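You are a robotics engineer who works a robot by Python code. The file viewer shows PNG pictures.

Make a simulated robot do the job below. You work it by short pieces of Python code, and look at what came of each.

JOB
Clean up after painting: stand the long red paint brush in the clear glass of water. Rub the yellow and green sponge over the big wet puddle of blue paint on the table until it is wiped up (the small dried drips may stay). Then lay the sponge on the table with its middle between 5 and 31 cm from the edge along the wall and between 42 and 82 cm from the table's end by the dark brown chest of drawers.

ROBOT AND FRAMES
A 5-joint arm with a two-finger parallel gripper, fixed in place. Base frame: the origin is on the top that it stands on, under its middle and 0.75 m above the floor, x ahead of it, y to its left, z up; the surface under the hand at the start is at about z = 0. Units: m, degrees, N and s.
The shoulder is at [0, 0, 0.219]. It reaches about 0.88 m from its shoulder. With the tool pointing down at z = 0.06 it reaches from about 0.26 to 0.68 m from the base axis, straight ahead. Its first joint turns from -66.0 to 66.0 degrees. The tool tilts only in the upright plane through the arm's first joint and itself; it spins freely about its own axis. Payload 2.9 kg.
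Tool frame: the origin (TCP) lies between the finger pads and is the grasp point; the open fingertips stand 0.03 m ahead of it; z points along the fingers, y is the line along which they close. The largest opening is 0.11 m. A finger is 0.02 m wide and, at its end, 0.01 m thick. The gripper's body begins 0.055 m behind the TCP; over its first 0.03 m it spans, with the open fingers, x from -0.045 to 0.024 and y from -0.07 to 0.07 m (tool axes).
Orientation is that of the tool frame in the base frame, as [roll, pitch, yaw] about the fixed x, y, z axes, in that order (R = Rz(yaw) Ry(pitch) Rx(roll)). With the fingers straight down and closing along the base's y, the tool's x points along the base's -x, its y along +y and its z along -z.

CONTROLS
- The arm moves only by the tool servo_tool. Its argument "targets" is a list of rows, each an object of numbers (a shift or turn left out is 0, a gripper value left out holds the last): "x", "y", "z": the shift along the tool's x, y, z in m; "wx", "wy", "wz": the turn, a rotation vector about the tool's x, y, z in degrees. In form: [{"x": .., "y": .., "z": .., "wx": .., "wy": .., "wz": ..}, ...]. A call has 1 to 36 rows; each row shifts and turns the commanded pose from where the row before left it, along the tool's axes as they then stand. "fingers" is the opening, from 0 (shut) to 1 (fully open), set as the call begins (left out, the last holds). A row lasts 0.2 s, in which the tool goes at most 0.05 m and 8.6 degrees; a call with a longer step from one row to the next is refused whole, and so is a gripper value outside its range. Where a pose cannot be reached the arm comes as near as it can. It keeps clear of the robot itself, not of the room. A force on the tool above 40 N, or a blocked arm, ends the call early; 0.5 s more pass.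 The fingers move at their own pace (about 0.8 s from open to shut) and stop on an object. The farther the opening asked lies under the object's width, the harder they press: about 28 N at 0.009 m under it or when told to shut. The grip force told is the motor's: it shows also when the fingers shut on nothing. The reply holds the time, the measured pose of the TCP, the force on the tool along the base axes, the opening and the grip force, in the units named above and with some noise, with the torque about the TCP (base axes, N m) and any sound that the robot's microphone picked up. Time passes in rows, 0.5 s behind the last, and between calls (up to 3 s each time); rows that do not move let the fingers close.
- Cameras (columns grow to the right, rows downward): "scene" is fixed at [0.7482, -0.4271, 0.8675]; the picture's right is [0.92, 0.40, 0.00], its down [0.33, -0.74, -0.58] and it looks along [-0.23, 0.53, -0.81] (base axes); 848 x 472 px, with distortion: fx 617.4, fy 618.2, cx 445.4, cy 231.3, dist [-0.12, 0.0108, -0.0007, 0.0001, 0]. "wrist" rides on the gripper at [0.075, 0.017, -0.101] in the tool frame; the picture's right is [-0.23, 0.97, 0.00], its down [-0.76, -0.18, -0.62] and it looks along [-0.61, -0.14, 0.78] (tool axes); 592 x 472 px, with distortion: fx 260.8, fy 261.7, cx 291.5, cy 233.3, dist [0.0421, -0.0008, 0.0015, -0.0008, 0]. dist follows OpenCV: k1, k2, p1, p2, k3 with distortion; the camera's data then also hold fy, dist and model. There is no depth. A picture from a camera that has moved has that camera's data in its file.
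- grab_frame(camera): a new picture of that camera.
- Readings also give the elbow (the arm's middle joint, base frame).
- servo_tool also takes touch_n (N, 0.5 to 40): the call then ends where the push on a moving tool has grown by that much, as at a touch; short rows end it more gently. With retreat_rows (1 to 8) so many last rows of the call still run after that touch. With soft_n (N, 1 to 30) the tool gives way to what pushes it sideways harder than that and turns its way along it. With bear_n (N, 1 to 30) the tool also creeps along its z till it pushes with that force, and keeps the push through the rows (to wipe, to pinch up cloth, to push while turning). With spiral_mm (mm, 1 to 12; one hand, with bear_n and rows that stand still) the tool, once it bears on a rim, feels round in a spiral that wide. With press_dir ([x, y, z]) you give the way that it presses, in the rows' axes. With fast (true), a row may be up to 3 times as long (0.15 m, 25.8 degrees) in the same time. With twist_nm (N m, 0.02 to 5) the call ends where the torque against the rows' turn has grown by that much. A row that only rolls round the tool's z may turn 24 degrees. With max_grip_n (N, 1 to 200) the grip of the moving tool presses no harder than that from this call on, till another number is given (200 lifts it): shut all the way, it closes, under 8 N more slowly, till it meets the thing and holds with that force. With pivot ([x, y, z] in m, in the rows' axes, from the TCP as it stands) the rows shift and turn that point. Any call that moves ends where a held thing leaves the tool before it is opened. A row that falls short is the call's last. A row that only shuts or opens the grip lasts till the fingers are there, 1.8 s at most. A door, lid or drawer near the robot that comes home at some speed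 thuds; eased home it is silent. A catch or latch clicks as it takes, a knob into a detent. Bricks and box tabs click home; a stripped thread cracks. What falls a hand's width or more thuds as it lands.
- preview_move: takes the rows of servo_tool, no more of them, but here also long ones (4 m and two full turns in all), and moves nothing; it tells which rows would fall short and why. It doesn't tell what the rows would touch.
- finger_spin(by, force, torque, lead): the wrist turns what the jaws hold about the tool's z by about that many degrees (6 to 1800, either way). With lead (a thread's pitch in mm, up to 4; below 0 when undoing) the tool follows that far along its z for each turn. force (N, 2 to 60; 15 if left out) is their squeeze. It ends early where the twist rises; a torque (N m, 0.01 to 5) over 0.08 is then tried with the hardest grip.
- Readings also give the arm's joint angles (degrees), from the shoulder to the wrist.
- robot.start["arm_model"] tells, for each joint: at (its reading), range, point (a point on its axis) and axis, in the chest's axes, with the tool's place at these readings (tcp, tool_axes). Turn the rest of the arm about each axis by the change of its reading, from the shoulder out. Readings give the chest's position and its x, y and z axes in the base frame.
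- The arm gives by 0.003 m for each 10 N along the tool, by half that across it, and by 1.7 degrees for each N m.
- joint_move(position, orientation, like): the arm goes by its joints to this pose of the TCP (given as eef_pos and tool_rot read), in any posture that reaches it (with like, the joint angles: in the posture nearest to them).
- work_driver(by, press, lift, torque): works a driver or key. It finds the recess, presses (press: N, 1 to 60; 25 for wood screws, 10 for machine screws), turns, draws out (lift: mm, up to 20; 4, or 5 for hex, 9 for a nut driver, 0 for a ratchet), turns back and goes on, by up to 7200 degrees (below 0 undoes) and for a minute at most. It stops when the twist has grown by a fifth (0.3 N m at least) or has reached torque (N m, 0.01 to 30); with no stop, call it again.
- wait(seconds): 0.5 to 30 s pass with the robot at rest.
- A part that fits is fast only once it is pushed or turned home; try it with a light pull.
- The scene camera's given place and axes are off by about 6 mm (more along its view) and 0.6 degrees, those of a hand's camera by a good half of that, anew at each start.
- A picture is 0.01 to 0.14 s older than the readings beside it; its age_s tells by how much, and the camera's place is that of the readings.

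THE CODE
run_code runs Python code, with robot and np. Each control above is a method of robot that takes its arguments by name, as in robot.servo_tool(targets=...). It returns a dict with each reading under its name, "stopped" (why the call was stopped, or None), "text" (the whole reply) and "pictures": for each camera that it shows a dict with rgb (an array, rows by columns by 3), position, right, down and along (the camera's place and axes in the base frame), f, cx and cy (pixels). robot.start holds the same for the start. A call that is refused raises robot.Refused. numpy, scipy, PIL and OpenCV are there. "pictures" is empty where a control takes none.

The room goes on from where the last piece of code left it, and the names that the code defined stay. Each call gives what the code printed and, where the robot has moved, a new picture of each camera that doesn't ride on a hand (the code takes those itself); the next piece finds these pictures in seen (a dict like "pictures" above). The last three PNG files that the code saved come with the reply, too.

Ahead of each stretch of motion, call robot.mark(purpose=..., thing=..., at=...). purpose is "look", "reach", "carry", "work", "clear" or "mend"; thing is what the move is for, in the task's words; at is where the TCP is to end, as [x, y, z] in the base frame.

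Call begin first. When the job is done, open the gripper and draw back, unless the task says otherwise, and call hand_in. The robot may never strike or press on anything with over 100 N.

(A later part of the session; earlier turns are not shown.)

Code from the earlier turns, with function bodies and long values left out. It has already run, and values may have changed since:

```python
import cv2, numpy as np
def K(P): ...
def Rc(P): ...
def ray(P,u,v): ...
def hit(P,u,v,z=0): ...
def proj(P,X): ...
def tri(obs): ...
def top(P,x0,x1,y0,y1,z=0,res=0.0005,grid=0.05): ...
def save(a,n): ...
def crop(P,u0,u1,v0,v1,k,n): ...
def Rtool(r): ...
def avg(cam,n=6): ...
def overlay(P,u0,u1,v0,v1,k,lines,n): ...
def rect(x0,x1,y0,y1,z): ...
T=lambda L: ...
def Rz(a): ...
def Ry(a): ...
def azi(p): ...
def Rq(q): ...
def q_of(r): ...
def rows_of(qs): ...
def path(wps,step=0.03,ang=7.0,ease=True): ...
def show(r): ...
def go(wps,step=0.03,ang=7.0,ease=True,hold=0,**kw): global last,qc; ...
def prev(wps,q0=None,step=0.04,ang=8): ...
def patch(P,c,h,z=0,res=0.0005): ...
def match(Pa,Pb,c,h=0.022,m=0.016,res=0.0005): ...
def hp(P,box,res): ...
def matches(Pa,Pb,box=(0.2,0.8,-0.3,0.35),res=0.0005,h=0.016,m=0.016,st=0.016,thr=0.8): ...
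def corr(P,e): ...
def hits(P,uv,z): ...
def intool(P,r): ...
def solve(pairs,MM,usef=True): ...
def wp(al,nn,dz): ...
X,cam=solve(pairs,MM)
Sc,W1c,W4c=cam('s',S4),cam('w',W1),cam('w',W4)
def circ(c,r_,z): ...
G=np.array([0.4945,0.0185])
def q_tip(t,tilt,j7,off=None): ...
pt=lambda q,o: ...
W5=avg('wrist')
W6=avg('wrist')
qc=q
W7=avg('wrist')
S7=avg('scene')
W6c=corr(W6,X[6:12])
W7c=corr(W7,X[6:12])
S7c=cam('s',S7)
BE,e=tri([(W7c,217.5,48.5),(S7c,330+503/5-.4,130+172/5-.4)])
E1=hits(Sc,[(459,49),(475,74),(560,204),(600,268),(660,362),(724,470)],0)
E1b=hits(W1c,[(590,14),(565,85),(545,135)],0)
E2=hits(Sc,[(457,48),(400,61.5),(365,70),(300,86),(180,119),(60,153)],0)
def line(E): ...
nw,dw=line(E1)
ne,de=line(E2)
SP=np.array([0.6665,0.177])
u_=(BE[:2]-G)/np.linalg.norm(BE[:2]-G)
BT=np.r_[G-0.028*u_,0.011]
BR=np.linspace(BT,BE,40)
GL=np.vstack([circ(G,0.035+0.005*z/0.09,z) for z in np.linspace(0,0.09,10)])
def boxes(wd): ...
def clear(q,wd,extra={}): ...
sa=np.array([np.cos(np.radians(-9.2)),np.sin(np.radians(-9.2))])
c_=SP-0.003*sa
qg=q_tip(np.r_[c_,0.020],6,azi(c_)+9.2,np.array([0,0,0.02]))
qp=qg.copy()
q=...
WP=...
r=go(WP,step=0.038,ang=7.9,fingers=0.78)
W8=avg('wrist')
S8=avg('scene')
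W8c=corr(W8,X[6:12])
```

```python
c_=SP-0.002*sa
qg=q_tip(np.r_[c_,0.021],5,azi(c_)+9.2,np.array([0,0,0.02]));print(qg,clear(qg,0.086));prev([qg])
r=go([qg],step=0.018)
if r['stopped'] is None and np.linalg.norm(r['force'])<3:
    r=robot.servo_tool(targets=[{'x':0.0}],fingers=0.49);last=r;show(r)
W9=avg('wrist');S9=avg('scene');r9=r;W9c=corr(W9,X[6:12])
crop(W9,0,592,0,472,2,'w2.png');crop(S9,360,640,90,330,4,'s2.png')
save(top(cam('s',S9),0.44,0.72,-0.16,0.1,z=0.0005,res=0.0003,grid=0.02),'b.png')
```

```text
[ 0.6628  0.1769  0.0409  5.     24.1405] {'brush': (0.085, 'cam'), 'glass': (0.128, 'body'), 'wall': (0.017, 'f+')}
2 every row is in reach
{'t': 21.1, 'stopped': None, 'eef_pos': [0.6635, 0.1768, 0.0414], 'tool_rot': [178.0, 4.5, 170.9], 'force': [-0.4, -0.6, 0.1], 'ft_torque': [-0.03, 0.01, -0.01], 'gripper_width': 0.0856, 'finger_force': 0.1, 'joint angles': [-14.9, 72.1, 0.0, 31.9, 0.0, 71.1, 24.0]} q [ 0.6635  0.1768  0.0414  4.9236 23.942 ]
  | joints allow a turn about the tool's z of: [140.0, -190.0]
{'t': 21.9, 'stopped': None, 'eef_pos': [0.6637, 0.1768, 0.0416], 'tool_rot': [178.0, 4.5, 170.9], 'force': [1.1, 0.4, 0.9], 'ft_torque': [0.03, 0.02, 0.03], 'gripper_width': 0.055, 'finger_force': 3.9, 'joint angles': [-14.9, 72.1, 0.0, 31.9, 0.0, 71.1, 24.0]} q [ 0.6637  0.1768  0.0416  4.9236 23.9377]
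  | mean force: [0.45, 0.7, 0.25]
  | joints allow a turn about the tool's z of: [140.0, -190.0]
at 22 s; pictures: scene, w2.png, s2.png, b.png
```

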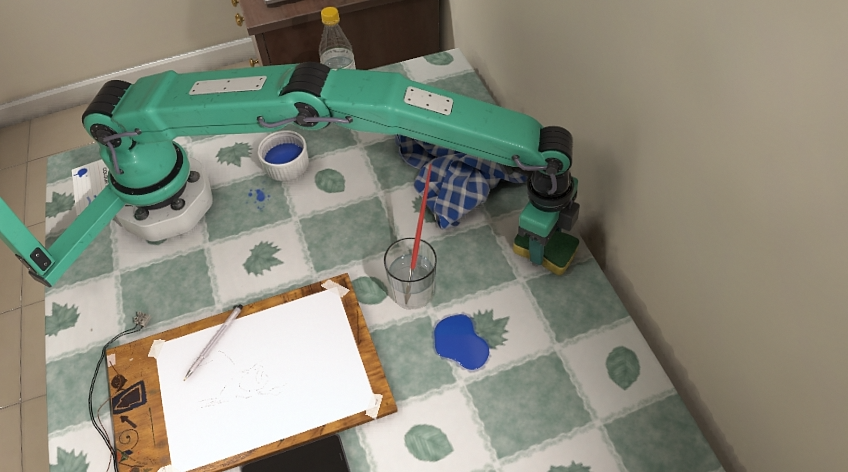

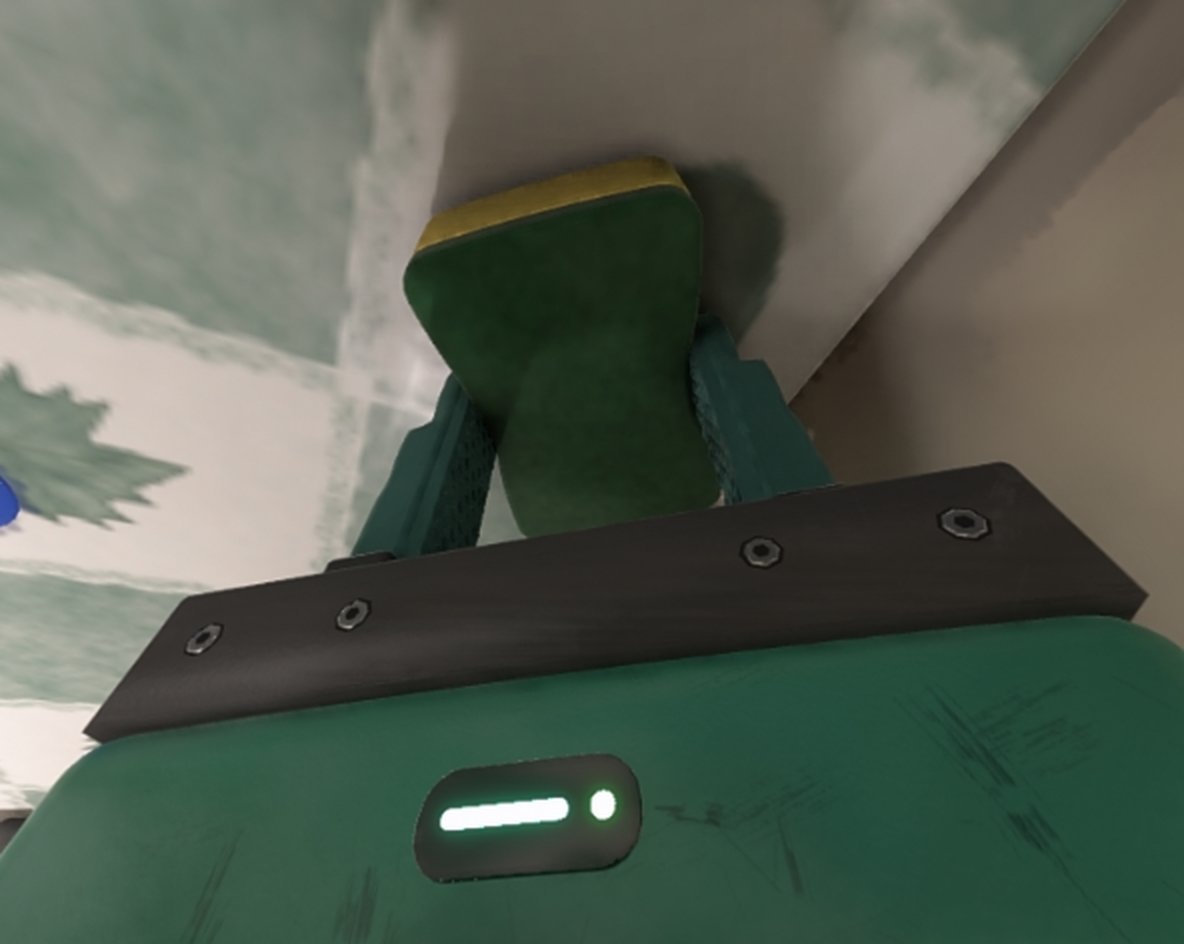

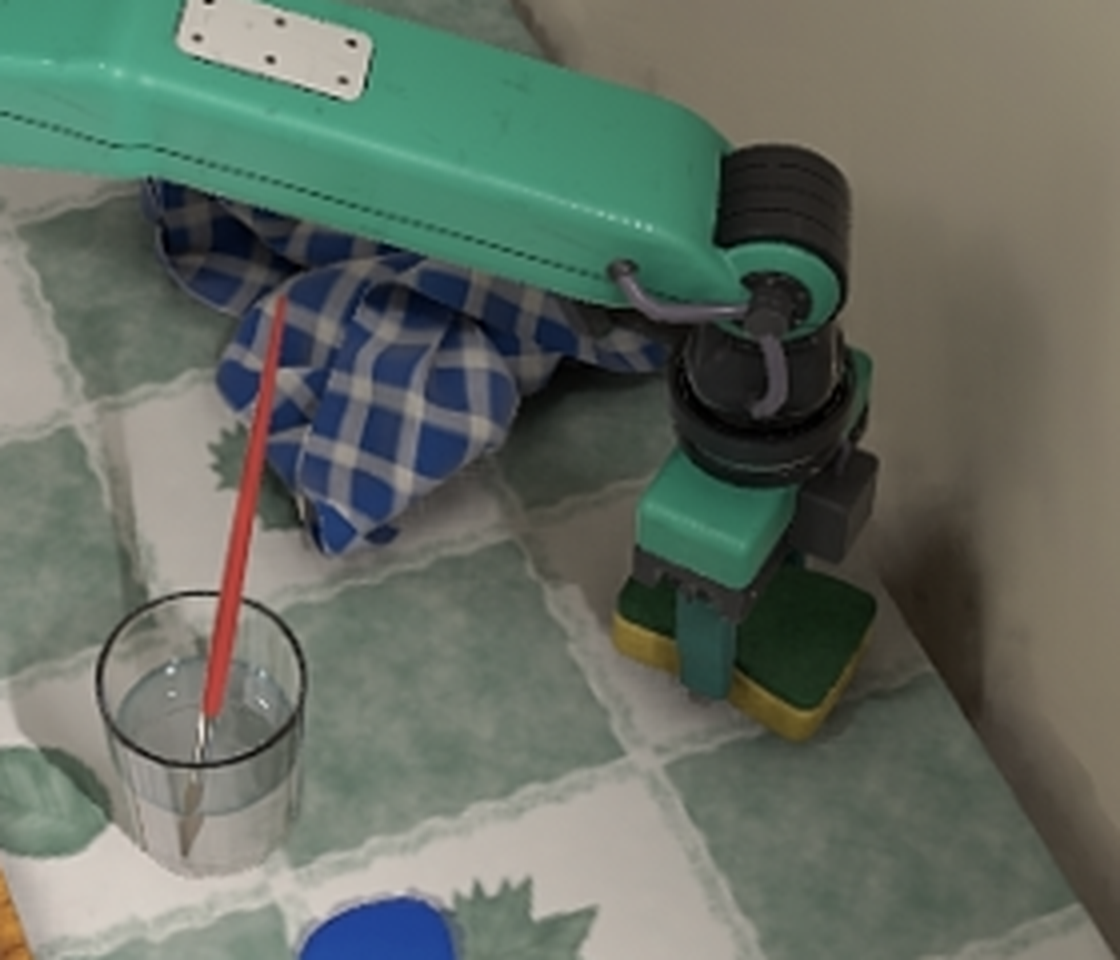

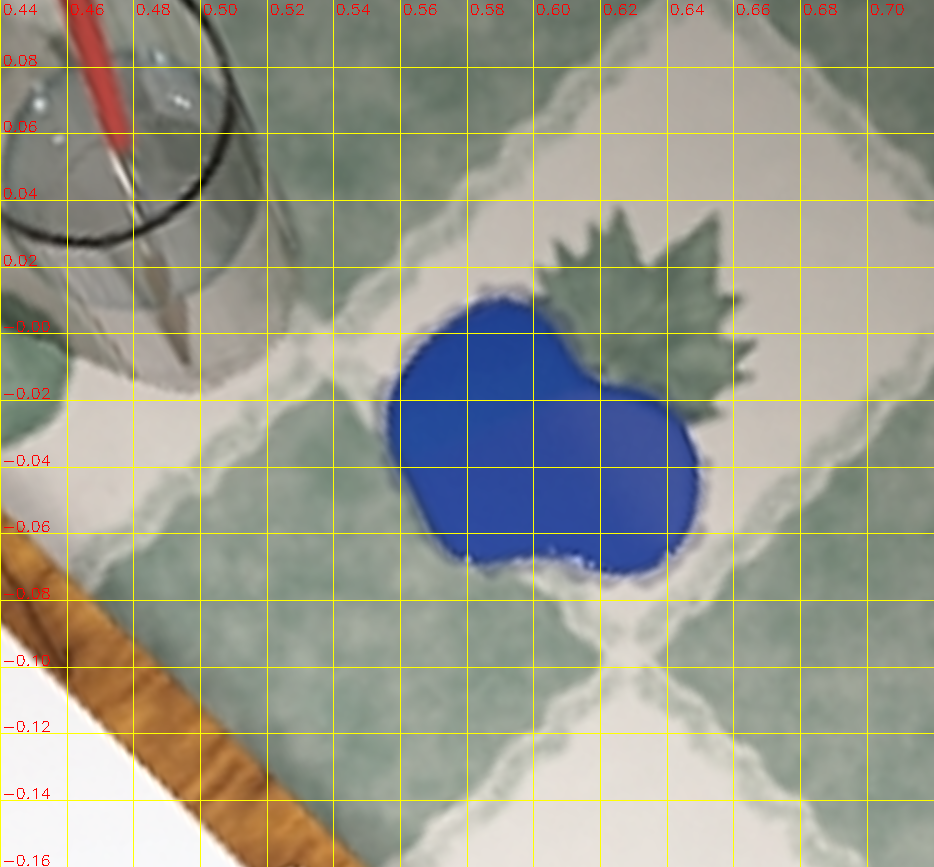

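```python
r=robot.servo_tool(targets=[{'x':0.0}],fingers=0.36);last=r;show(r)
SPB={'sponge':(-.049,.045,-.032,.032,.01,.041)}
for j in(0,-8):
  for xy in[(0.60,0.01),(0.595,0.0),(0.588,-0.02),(0.585,-0.04),(0.59,-0.06)]:
    print(j,xy,clear(np.r_[xy[0]-0.005,xy[1],0.037,4.5,j],0.04,SPB))
W9=avg('wrist');S9=avg('scene')
crop(W9,0,592,0,472,2,'w2.png');crop(S9,480,620,180,300,8,'s2.png')
```

```text
{'t': 22.7, 'stopped': None, 'eef_pos': [0.6638, 0.177, 0.0414], 'tool_rot': [178.0, 4.6, 170.9], 'force': [-0.2, 0.5, 2.0], 'ft_torque': [0.0, 0.01, -0.02], 'gripper_width': 0.0422, 'finger_force': 7.9, 'joint angles': [-14.9, 72.1, 0.0, 31.9, 0.0, 71.0, 24.0]} q [ 0.6638  0.177   0.0414  5.0149 23.9481]
  | mean force: [0.0, -0.11, 1.27]
  | joints allow a turn about the tool's z of: [140.0, -190.0]
0 (0.6, 0.01) {'brush': (0.011, 'cam'), 'glass': (0.02, 'sponge'), 'wall': (0.182, 'sponge')}
0 (0.595, 0.0) {'brush': (0.018, 'cam'), 'glass': (0.016, 'sponge'), 'wall': (0.192, 'sponge')}
0 (0.588, -0.02) {'brush': (0.031, 'cam'), 'glass': (0.01, 'sponge'), 'wall': (0.212, 'sponge')}
0 (0.585, -0.04) {'brush': (0.041, 'sponge'), 'glass': (0.014, 'sponge'), 'wall': (0.229, 'sponge')}
0 (0.59, -0.06) {'brush': (0.05, 'sponge'), 'glass': (0.023, 'cam'), 'wall': (0.24, 'sponge')}
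-8 (0.6, 0.01) {'brush': (0.021, 'cam'), 'glass': (0.018, 'sponge'), 'wall': (0.181, 'sponge')}
-8 (0.595, 0.0) {'brush': (0.028, 'cam'), 'glass': (0.012, 'sponge'), 'wall': (0.191, 'sponge')}
-8 (0.588, -0.02) {'brush': (0.04, 'sponge'), 'glass': (0.007, 'sponge'), 'wall': (0.211, 'sponge')}
-8 (0.585, -0.04) {'brush': (0.037, 'sponge'), 'glass': (0.013, 'body'), 'wall': (0.227, 'sponge')}
-8 (0.59, -0.06) {'brush': (0.048, 'sponge'), 'glass': (0.023, 'cam'), 'wall': (0.238, 'sponge')}
at 23 s; pictures: scene, w2.png, s2.png
```

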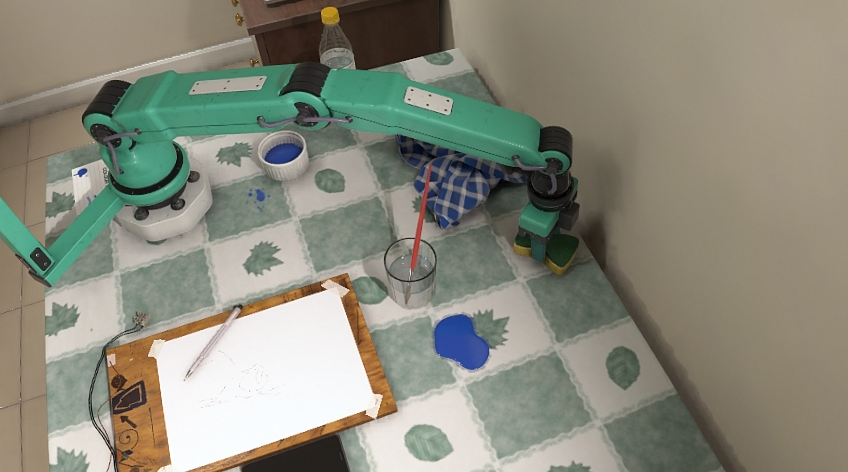

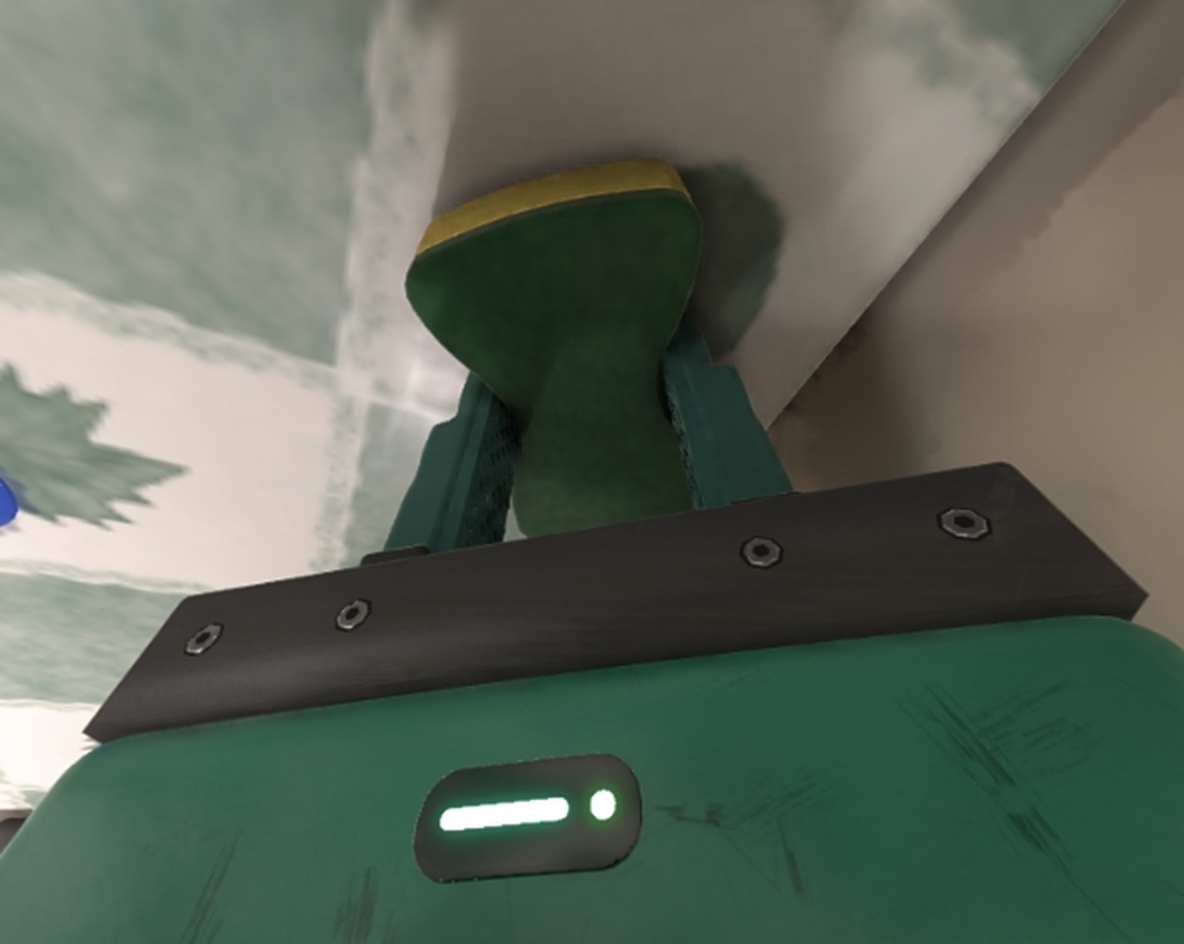

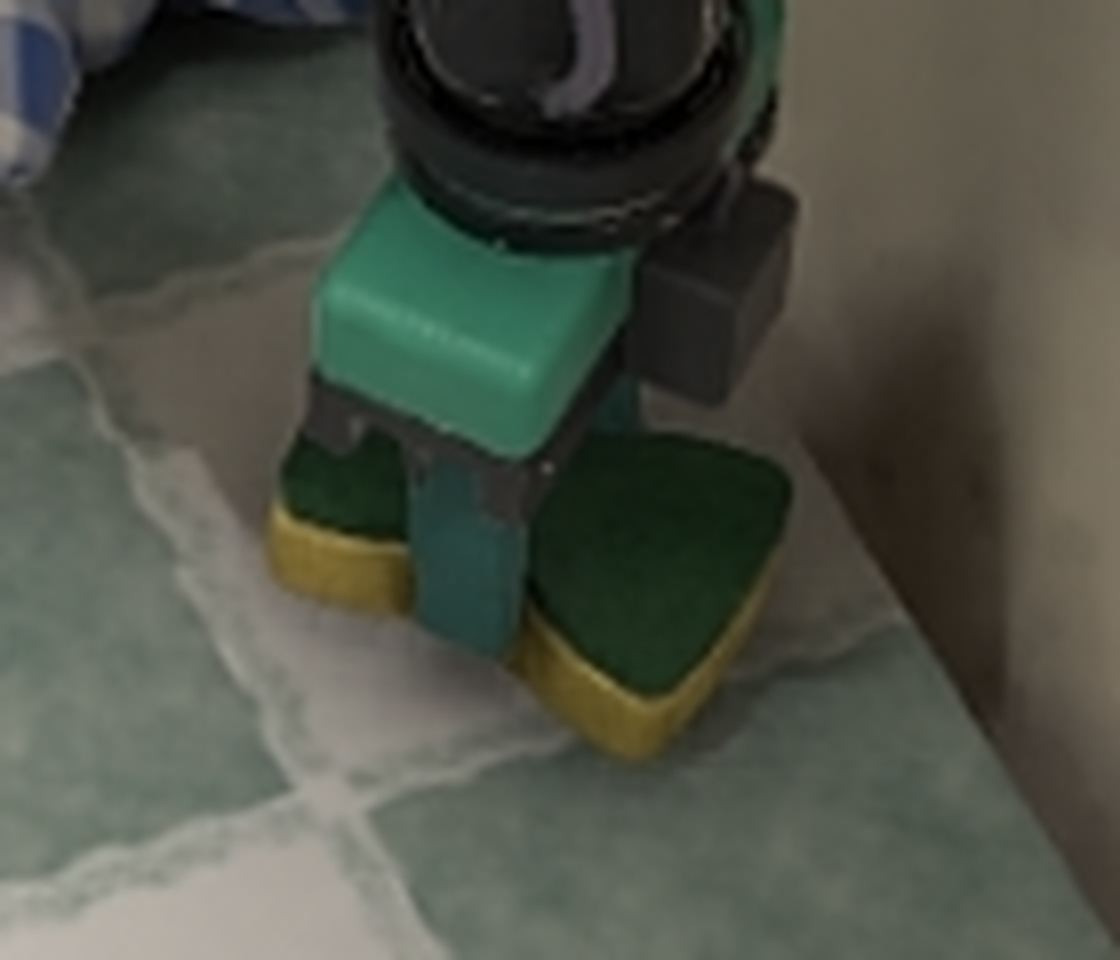

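```python
WP=[np.r_[0.657,0.15,0.066,5,21],np.r_[0.638,0.05,0.068,4.7,7],np.r_[0.605,-0.002,0.054,4.6,0],np.r_[0.600,-0.008,0.038,4.6,0]]
Q=path([qc]+WP,0.01);print([min(clear(q,0.042,SPB)[k] for q in Q) for k in('brush','glass','wall')])
prev(WP)
robot.mark(purpose='carry',thing='yellow and green sponge',at=[0.6,-0.008,0.038])
r=go(WP,step=0.026,hold=2)
W10=avg('wrist');S10=avg('scene')
crop(W10,0,592,0,472,2,'w2.png');crop(S10,360,560,200,400,5,'s2.png')
```

```text
[(0.021, 'cam'), (0.024, 'cam'), (0.018, 'sponge')]
6 every row is in reach
{'t': 25.3, 'stopped': None, 'eef_pos': [0.6008, -0.0081, 0.0403], 'tool_rot': [-180.0, 5.0, 179.4], 'force': [2.4, 0.9, 3.7], 'ft_torque': [0.07, -0.03, -0.02], 'gripper_width': 0.0422, 'finger_force': 7.4, 'joint angles': [0.7, 51.9, 0.0, 72.0, 0.0, 51.2, -0.1]} q [ 0.6008 -0.0081  0.0403  5.     -0.1718]
  | mean force: [0.62, 1.1, 2.68]
  | joints allow a turn about the tool's z of: [170.0, -170.0]
at 26 s; pictures: scene, w2.png, s2.png
```

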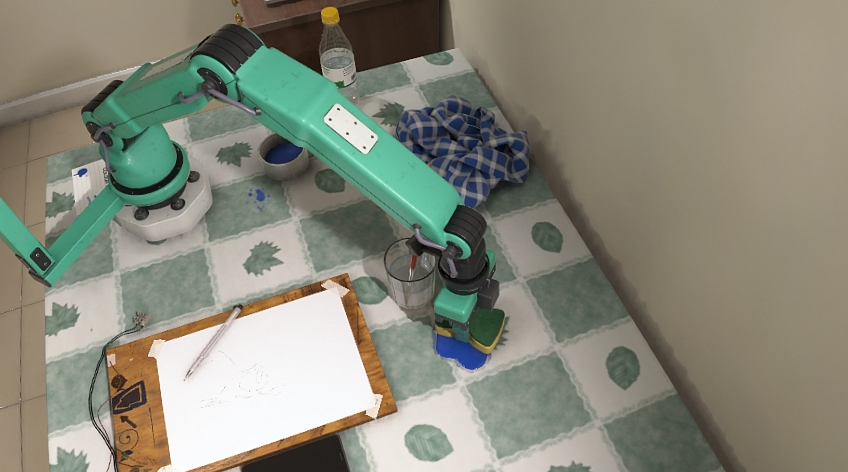

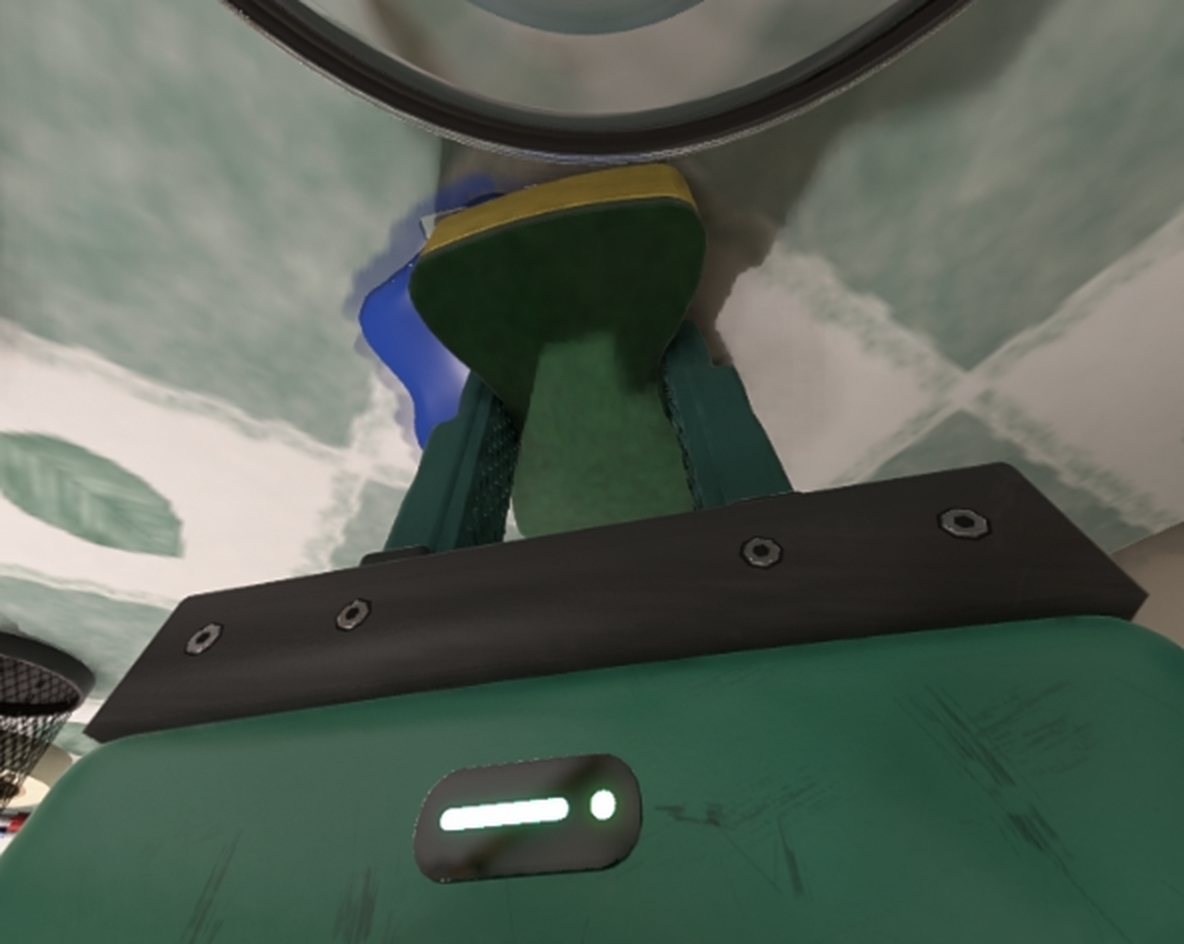

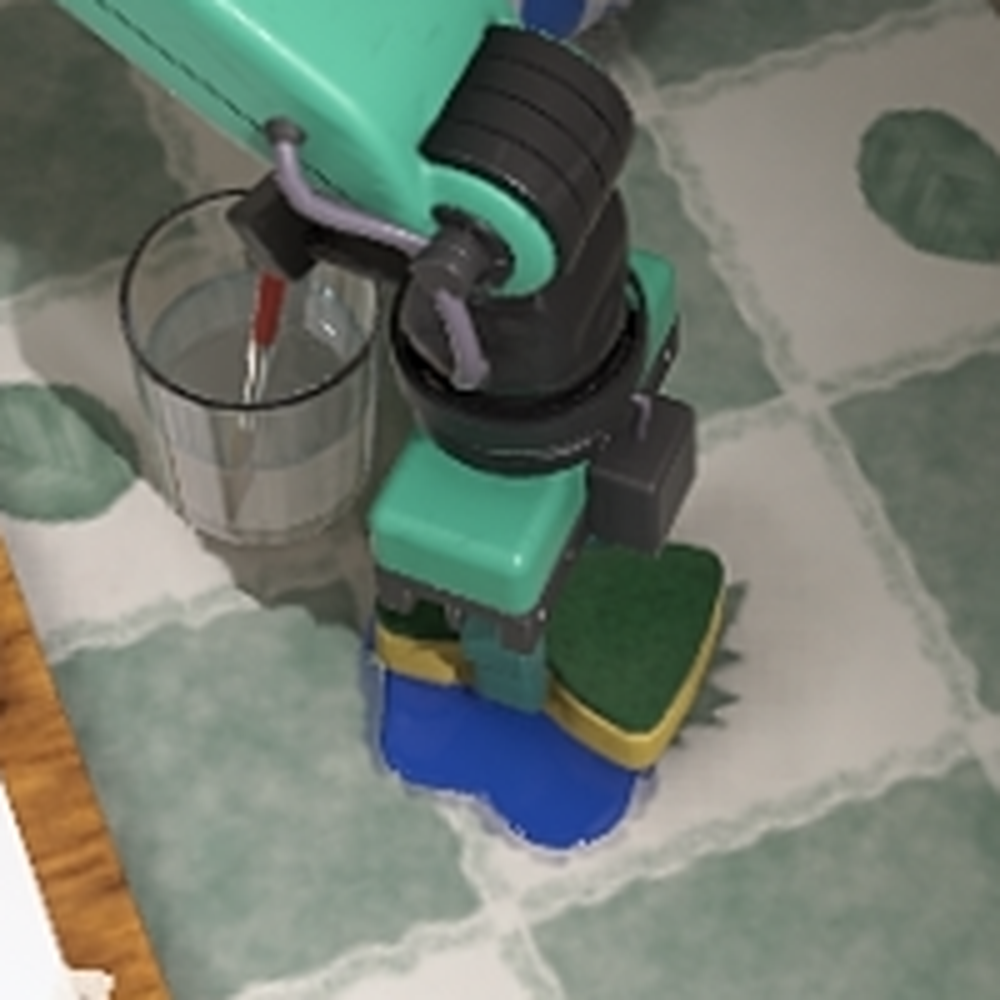

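```python
robot.mark(purpose='work',thing='big wet puddle of blue paint',at=[0.6,-0.004,0.038])
loop=[(0.589,-0.021),(0.585,-0.046),(0.592,-0.069),(0.609,-0.071),(0.616,-0.046),(0.611,-0.015),(0.599,-0.003)]
WP=[np.r_[xy,qc[2],4.6,0] for xy in loop*2]
Q=path([qc]+WP,0.012);print(len(Q),[min(clear(q,0.042,SPB)[k] for q in Q) for k in('brush','glass','wall')])
r=go(WP,step=0.012,bear_n=4.5)
W11=avg('wrist');S11=avg('scene')
crop(W11,0,592,0,472,2,'w2.png');crop(S11,360,560,200,400,5,'s2.png')
```

```text
30 [(0.02, 'cam'), (0.016, 'sponge'), (0.187, 'sponge')]
{'t': 31.9, 'stopped': None, 'eef_pos': [0.6004, -0.0048, 0.038], 'tool_rot': [179.9, 4.9, 179.4], 'force': [2.0, -1.7, 4.7], 'ft_torque': [-0.04, -0.05, 0.02], 'gripper_width': 0.0421, 'finger_force': 7.5, 'joint angles': [0.5, 52.1, 0.0, 71.9, 0.0, 51.2, 0.1]} q [ 0.6004 -0.0048  0.038   4.9002  0.1414]
  | joints allow a turn about the tool's z of: [170.0, -170.0]
at 32 s; pictures: scene, w2.png, s2.png
```

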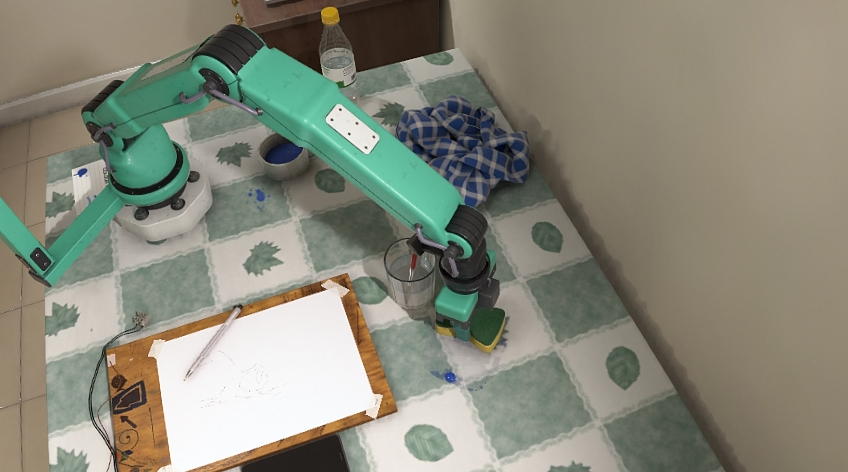

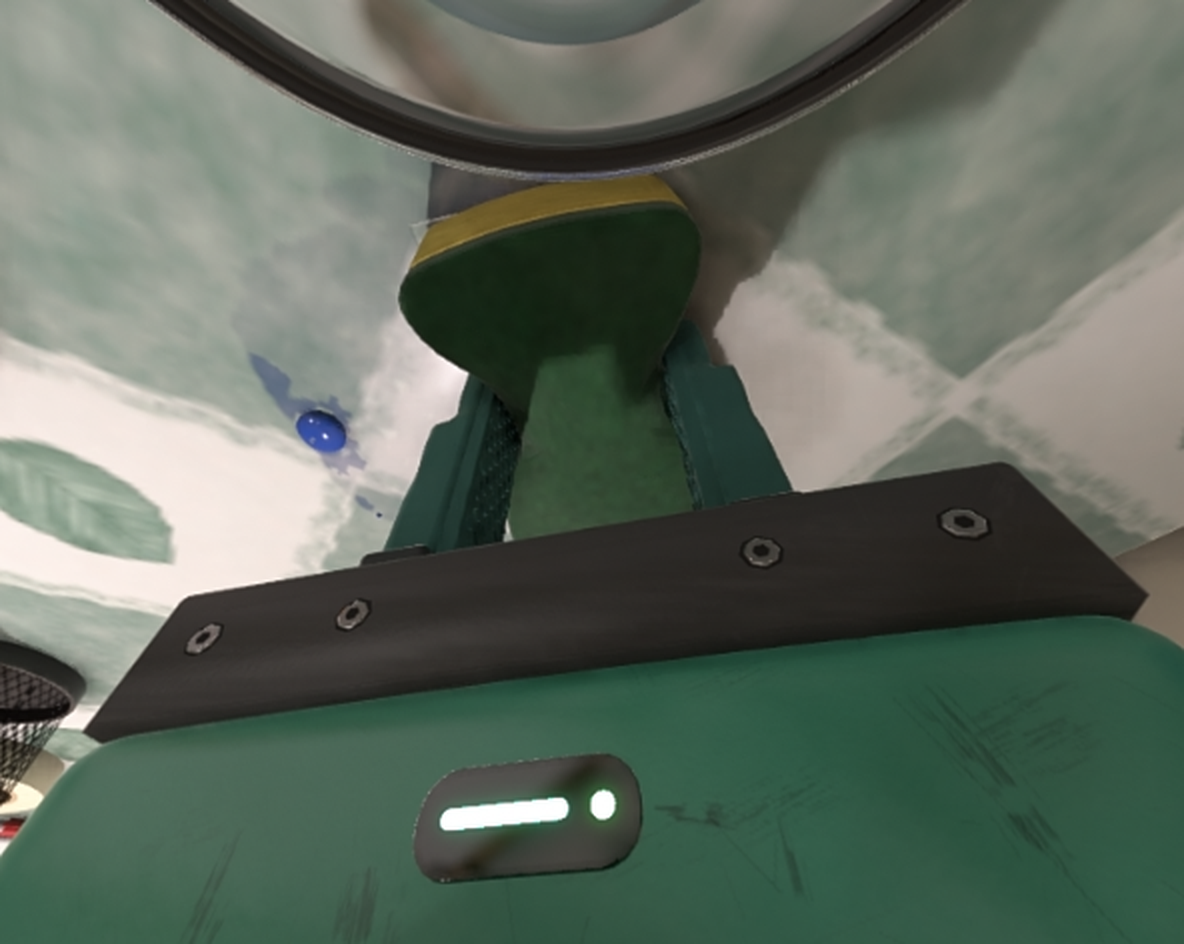

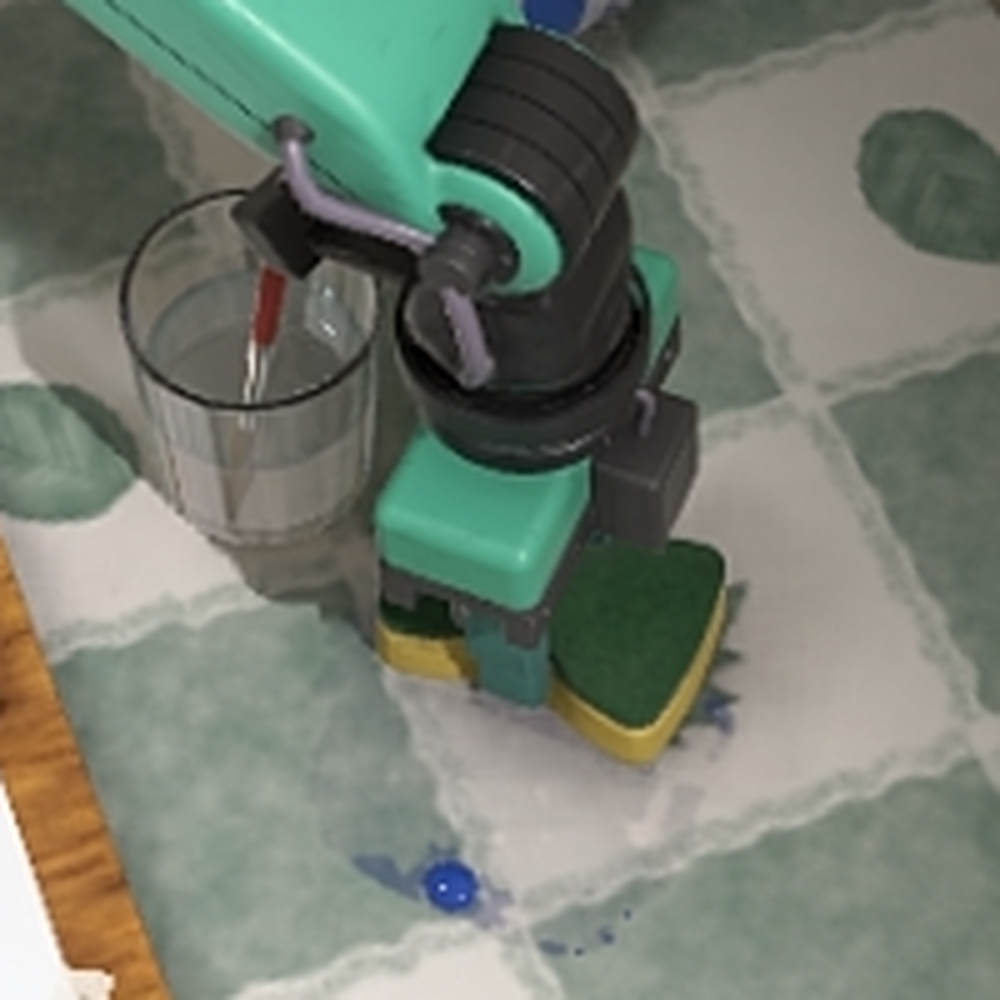

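```python
def blue(P,box=(0.48,0.74,-0.18,0.1),res=0.00035,ref=None):
    a=top(P,*box,0.0005,res,0).astype(np.float32);b=top(ref or cam('s',S9),*box,0.0005,res,0).astype(np.float32)
    f=lambda im:cv2.GaussianBlur(np.log((im[...,2]+4)/(0.5*(im[...,0]+im[...,1])+4)),(0,0),2)
    fb=f(b);fb=np.where(fb>0.12,-0.04,fb);d=f(a)-fb;d-=np.median(d)
    return np.hstack([top(P,*box,0.0005,res,0.02),cv2.applyColorMap(np.clip(d*1000,0,255).astype(np.uint8),cv2.COLORMAP_INFERNO)[...,::-1]])
save(blue(cam('s',S11)),'a.png')
save(top(corr(W11,X[6:12]),0.48,0.74,-0.18,0.1,0.0005,0.00035,0.02),'b.png')
```

```text
at 32 s; pictures: a.png, b.png
```

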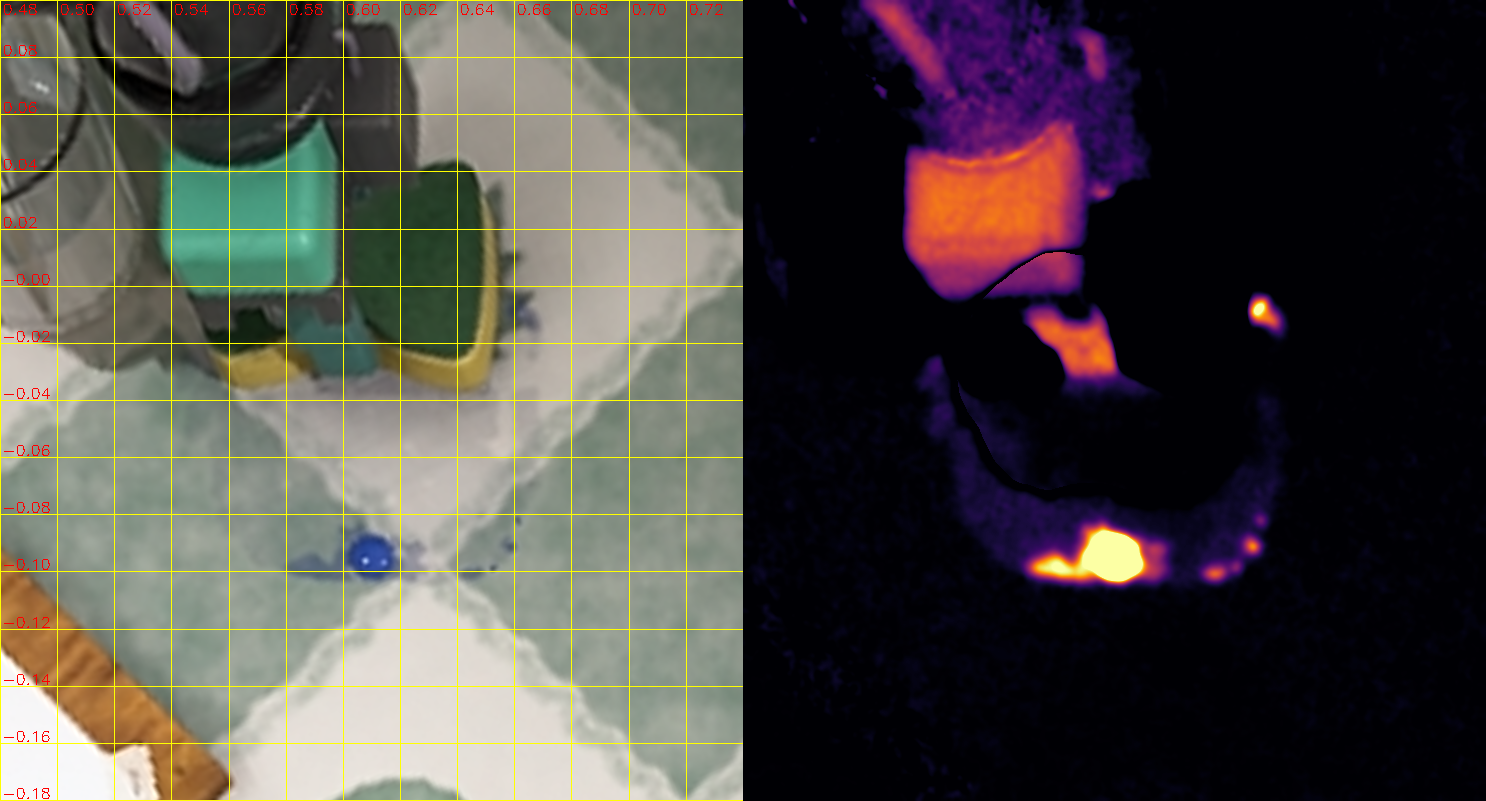

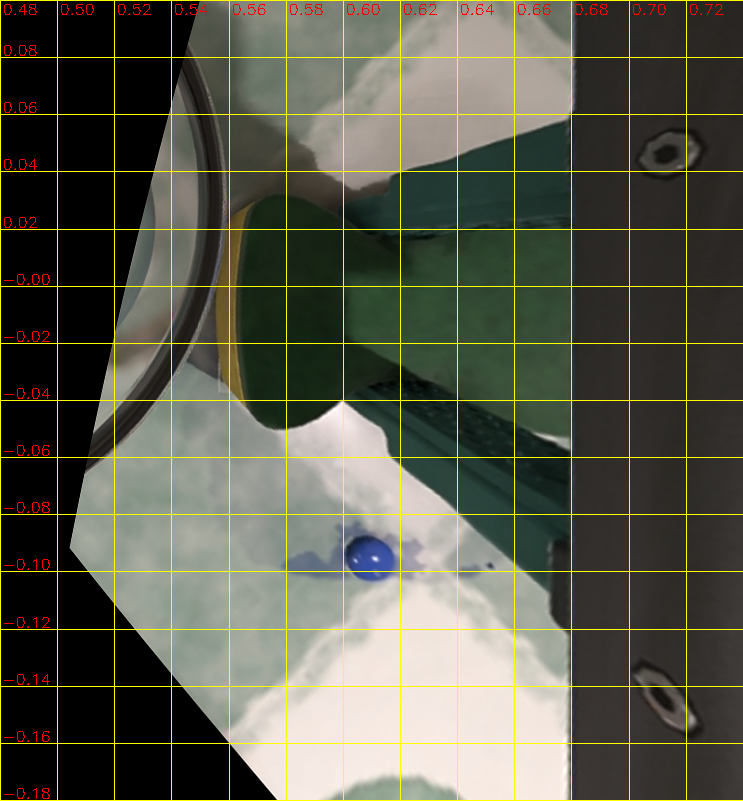

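```python
qc[2]=0.036;z=0.036
robot.mark(purpose='work',thing='big wet puddle of blue paint',at=[0.612,-0.01,0.038])
WP=[np.r_[0.611,0.008,z,4.6,0],np.r_[0.634,0.003,z,4.6,0],np.r_[0.637,-0.034,z,4.6,0],np.r_[0.634,-0.052,z+0.014,4.6,0],np.r_[0.628,-0.098,z+0.014,4.6,0],np.r_[0.626,-0.108,z,4.6,0]]
Q=path([qc]+WP,0.012);print(len(Q),[min(clear(q,0.042,SPB)[k] for q in Q) for k in('brush','glass','wall')])
r=go(WP,step=0.012)
W12=avg('wrist');S12=avg('scene')
if r['stopped'] is None and r['finger_force']>4:
    WP=[np.r_[xy,z,4.6,0] for xy in[(0.605,-0.100),(0.592,-0.078),(0.587,-0.05),(0.594,-0.024),(0.612,-0.01)]]
    r=go(WP,step=0.009,bear_n=4.5)
W13=avg('wrist');S13=avg('scene')
save(blue(cam('s',S13)),'a.png')
save(np.hstack([top(corr(P,X[6:12]),0.48,0.74,-0.18,0.1,0.0005,0.00035,0.02) for P in(W12,W13)]),'b.png')
crop(W12,0,592,0,472,2,'w2.png')
```

```text
16 [(0.011, 'cam'), (0.022, 'cam'), (0.16, 'sponge')]
{'t': 35.6, 'stopped': None, 'eef_pos': [0.6284, -0.107, 0.04], 'tool_rot': [-179.9, 5.0, 170.5], 'force': [1.0, 2.6, 5.5], 'ft_torque': [0.15, -0.02, 0.03], 'gripper_width': 0.0422, 'finger_force': 7.5, 'joint angles': [9.7, 58.3, 0.0, 59.5, 0.0, 57.2, 0.0]} q [ 0.6284 -0.107   0.04    5.0003 -0.1627]
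  | joints allow a turn about the tool's z of: [170.0, -170.0]
{'t': 39.6, 'stopped': None, 'eef_pos': [0.6122, -0.0116, 0.0383], 'tool_rot': [179.9, 4.6, 178.9], 'force': [-2.9, -1.4, 4.9], 'ft_torque': [-0.06, 0.09, 0.0], 'gripper_width': 0.0418, 'finger_force': 7.4, 'joint angles': [1.1, 54.1, 0.0, 68.1, 0.0, 53.1, 0.0]} q [ 0.6122 -0.0116  0.0383  4.6     0.0144]
  | joints allow a turn about the tool's z of: [170.0, -170.0]
at 40 s; pictures: scene, a.png, b.png, w2.png
```

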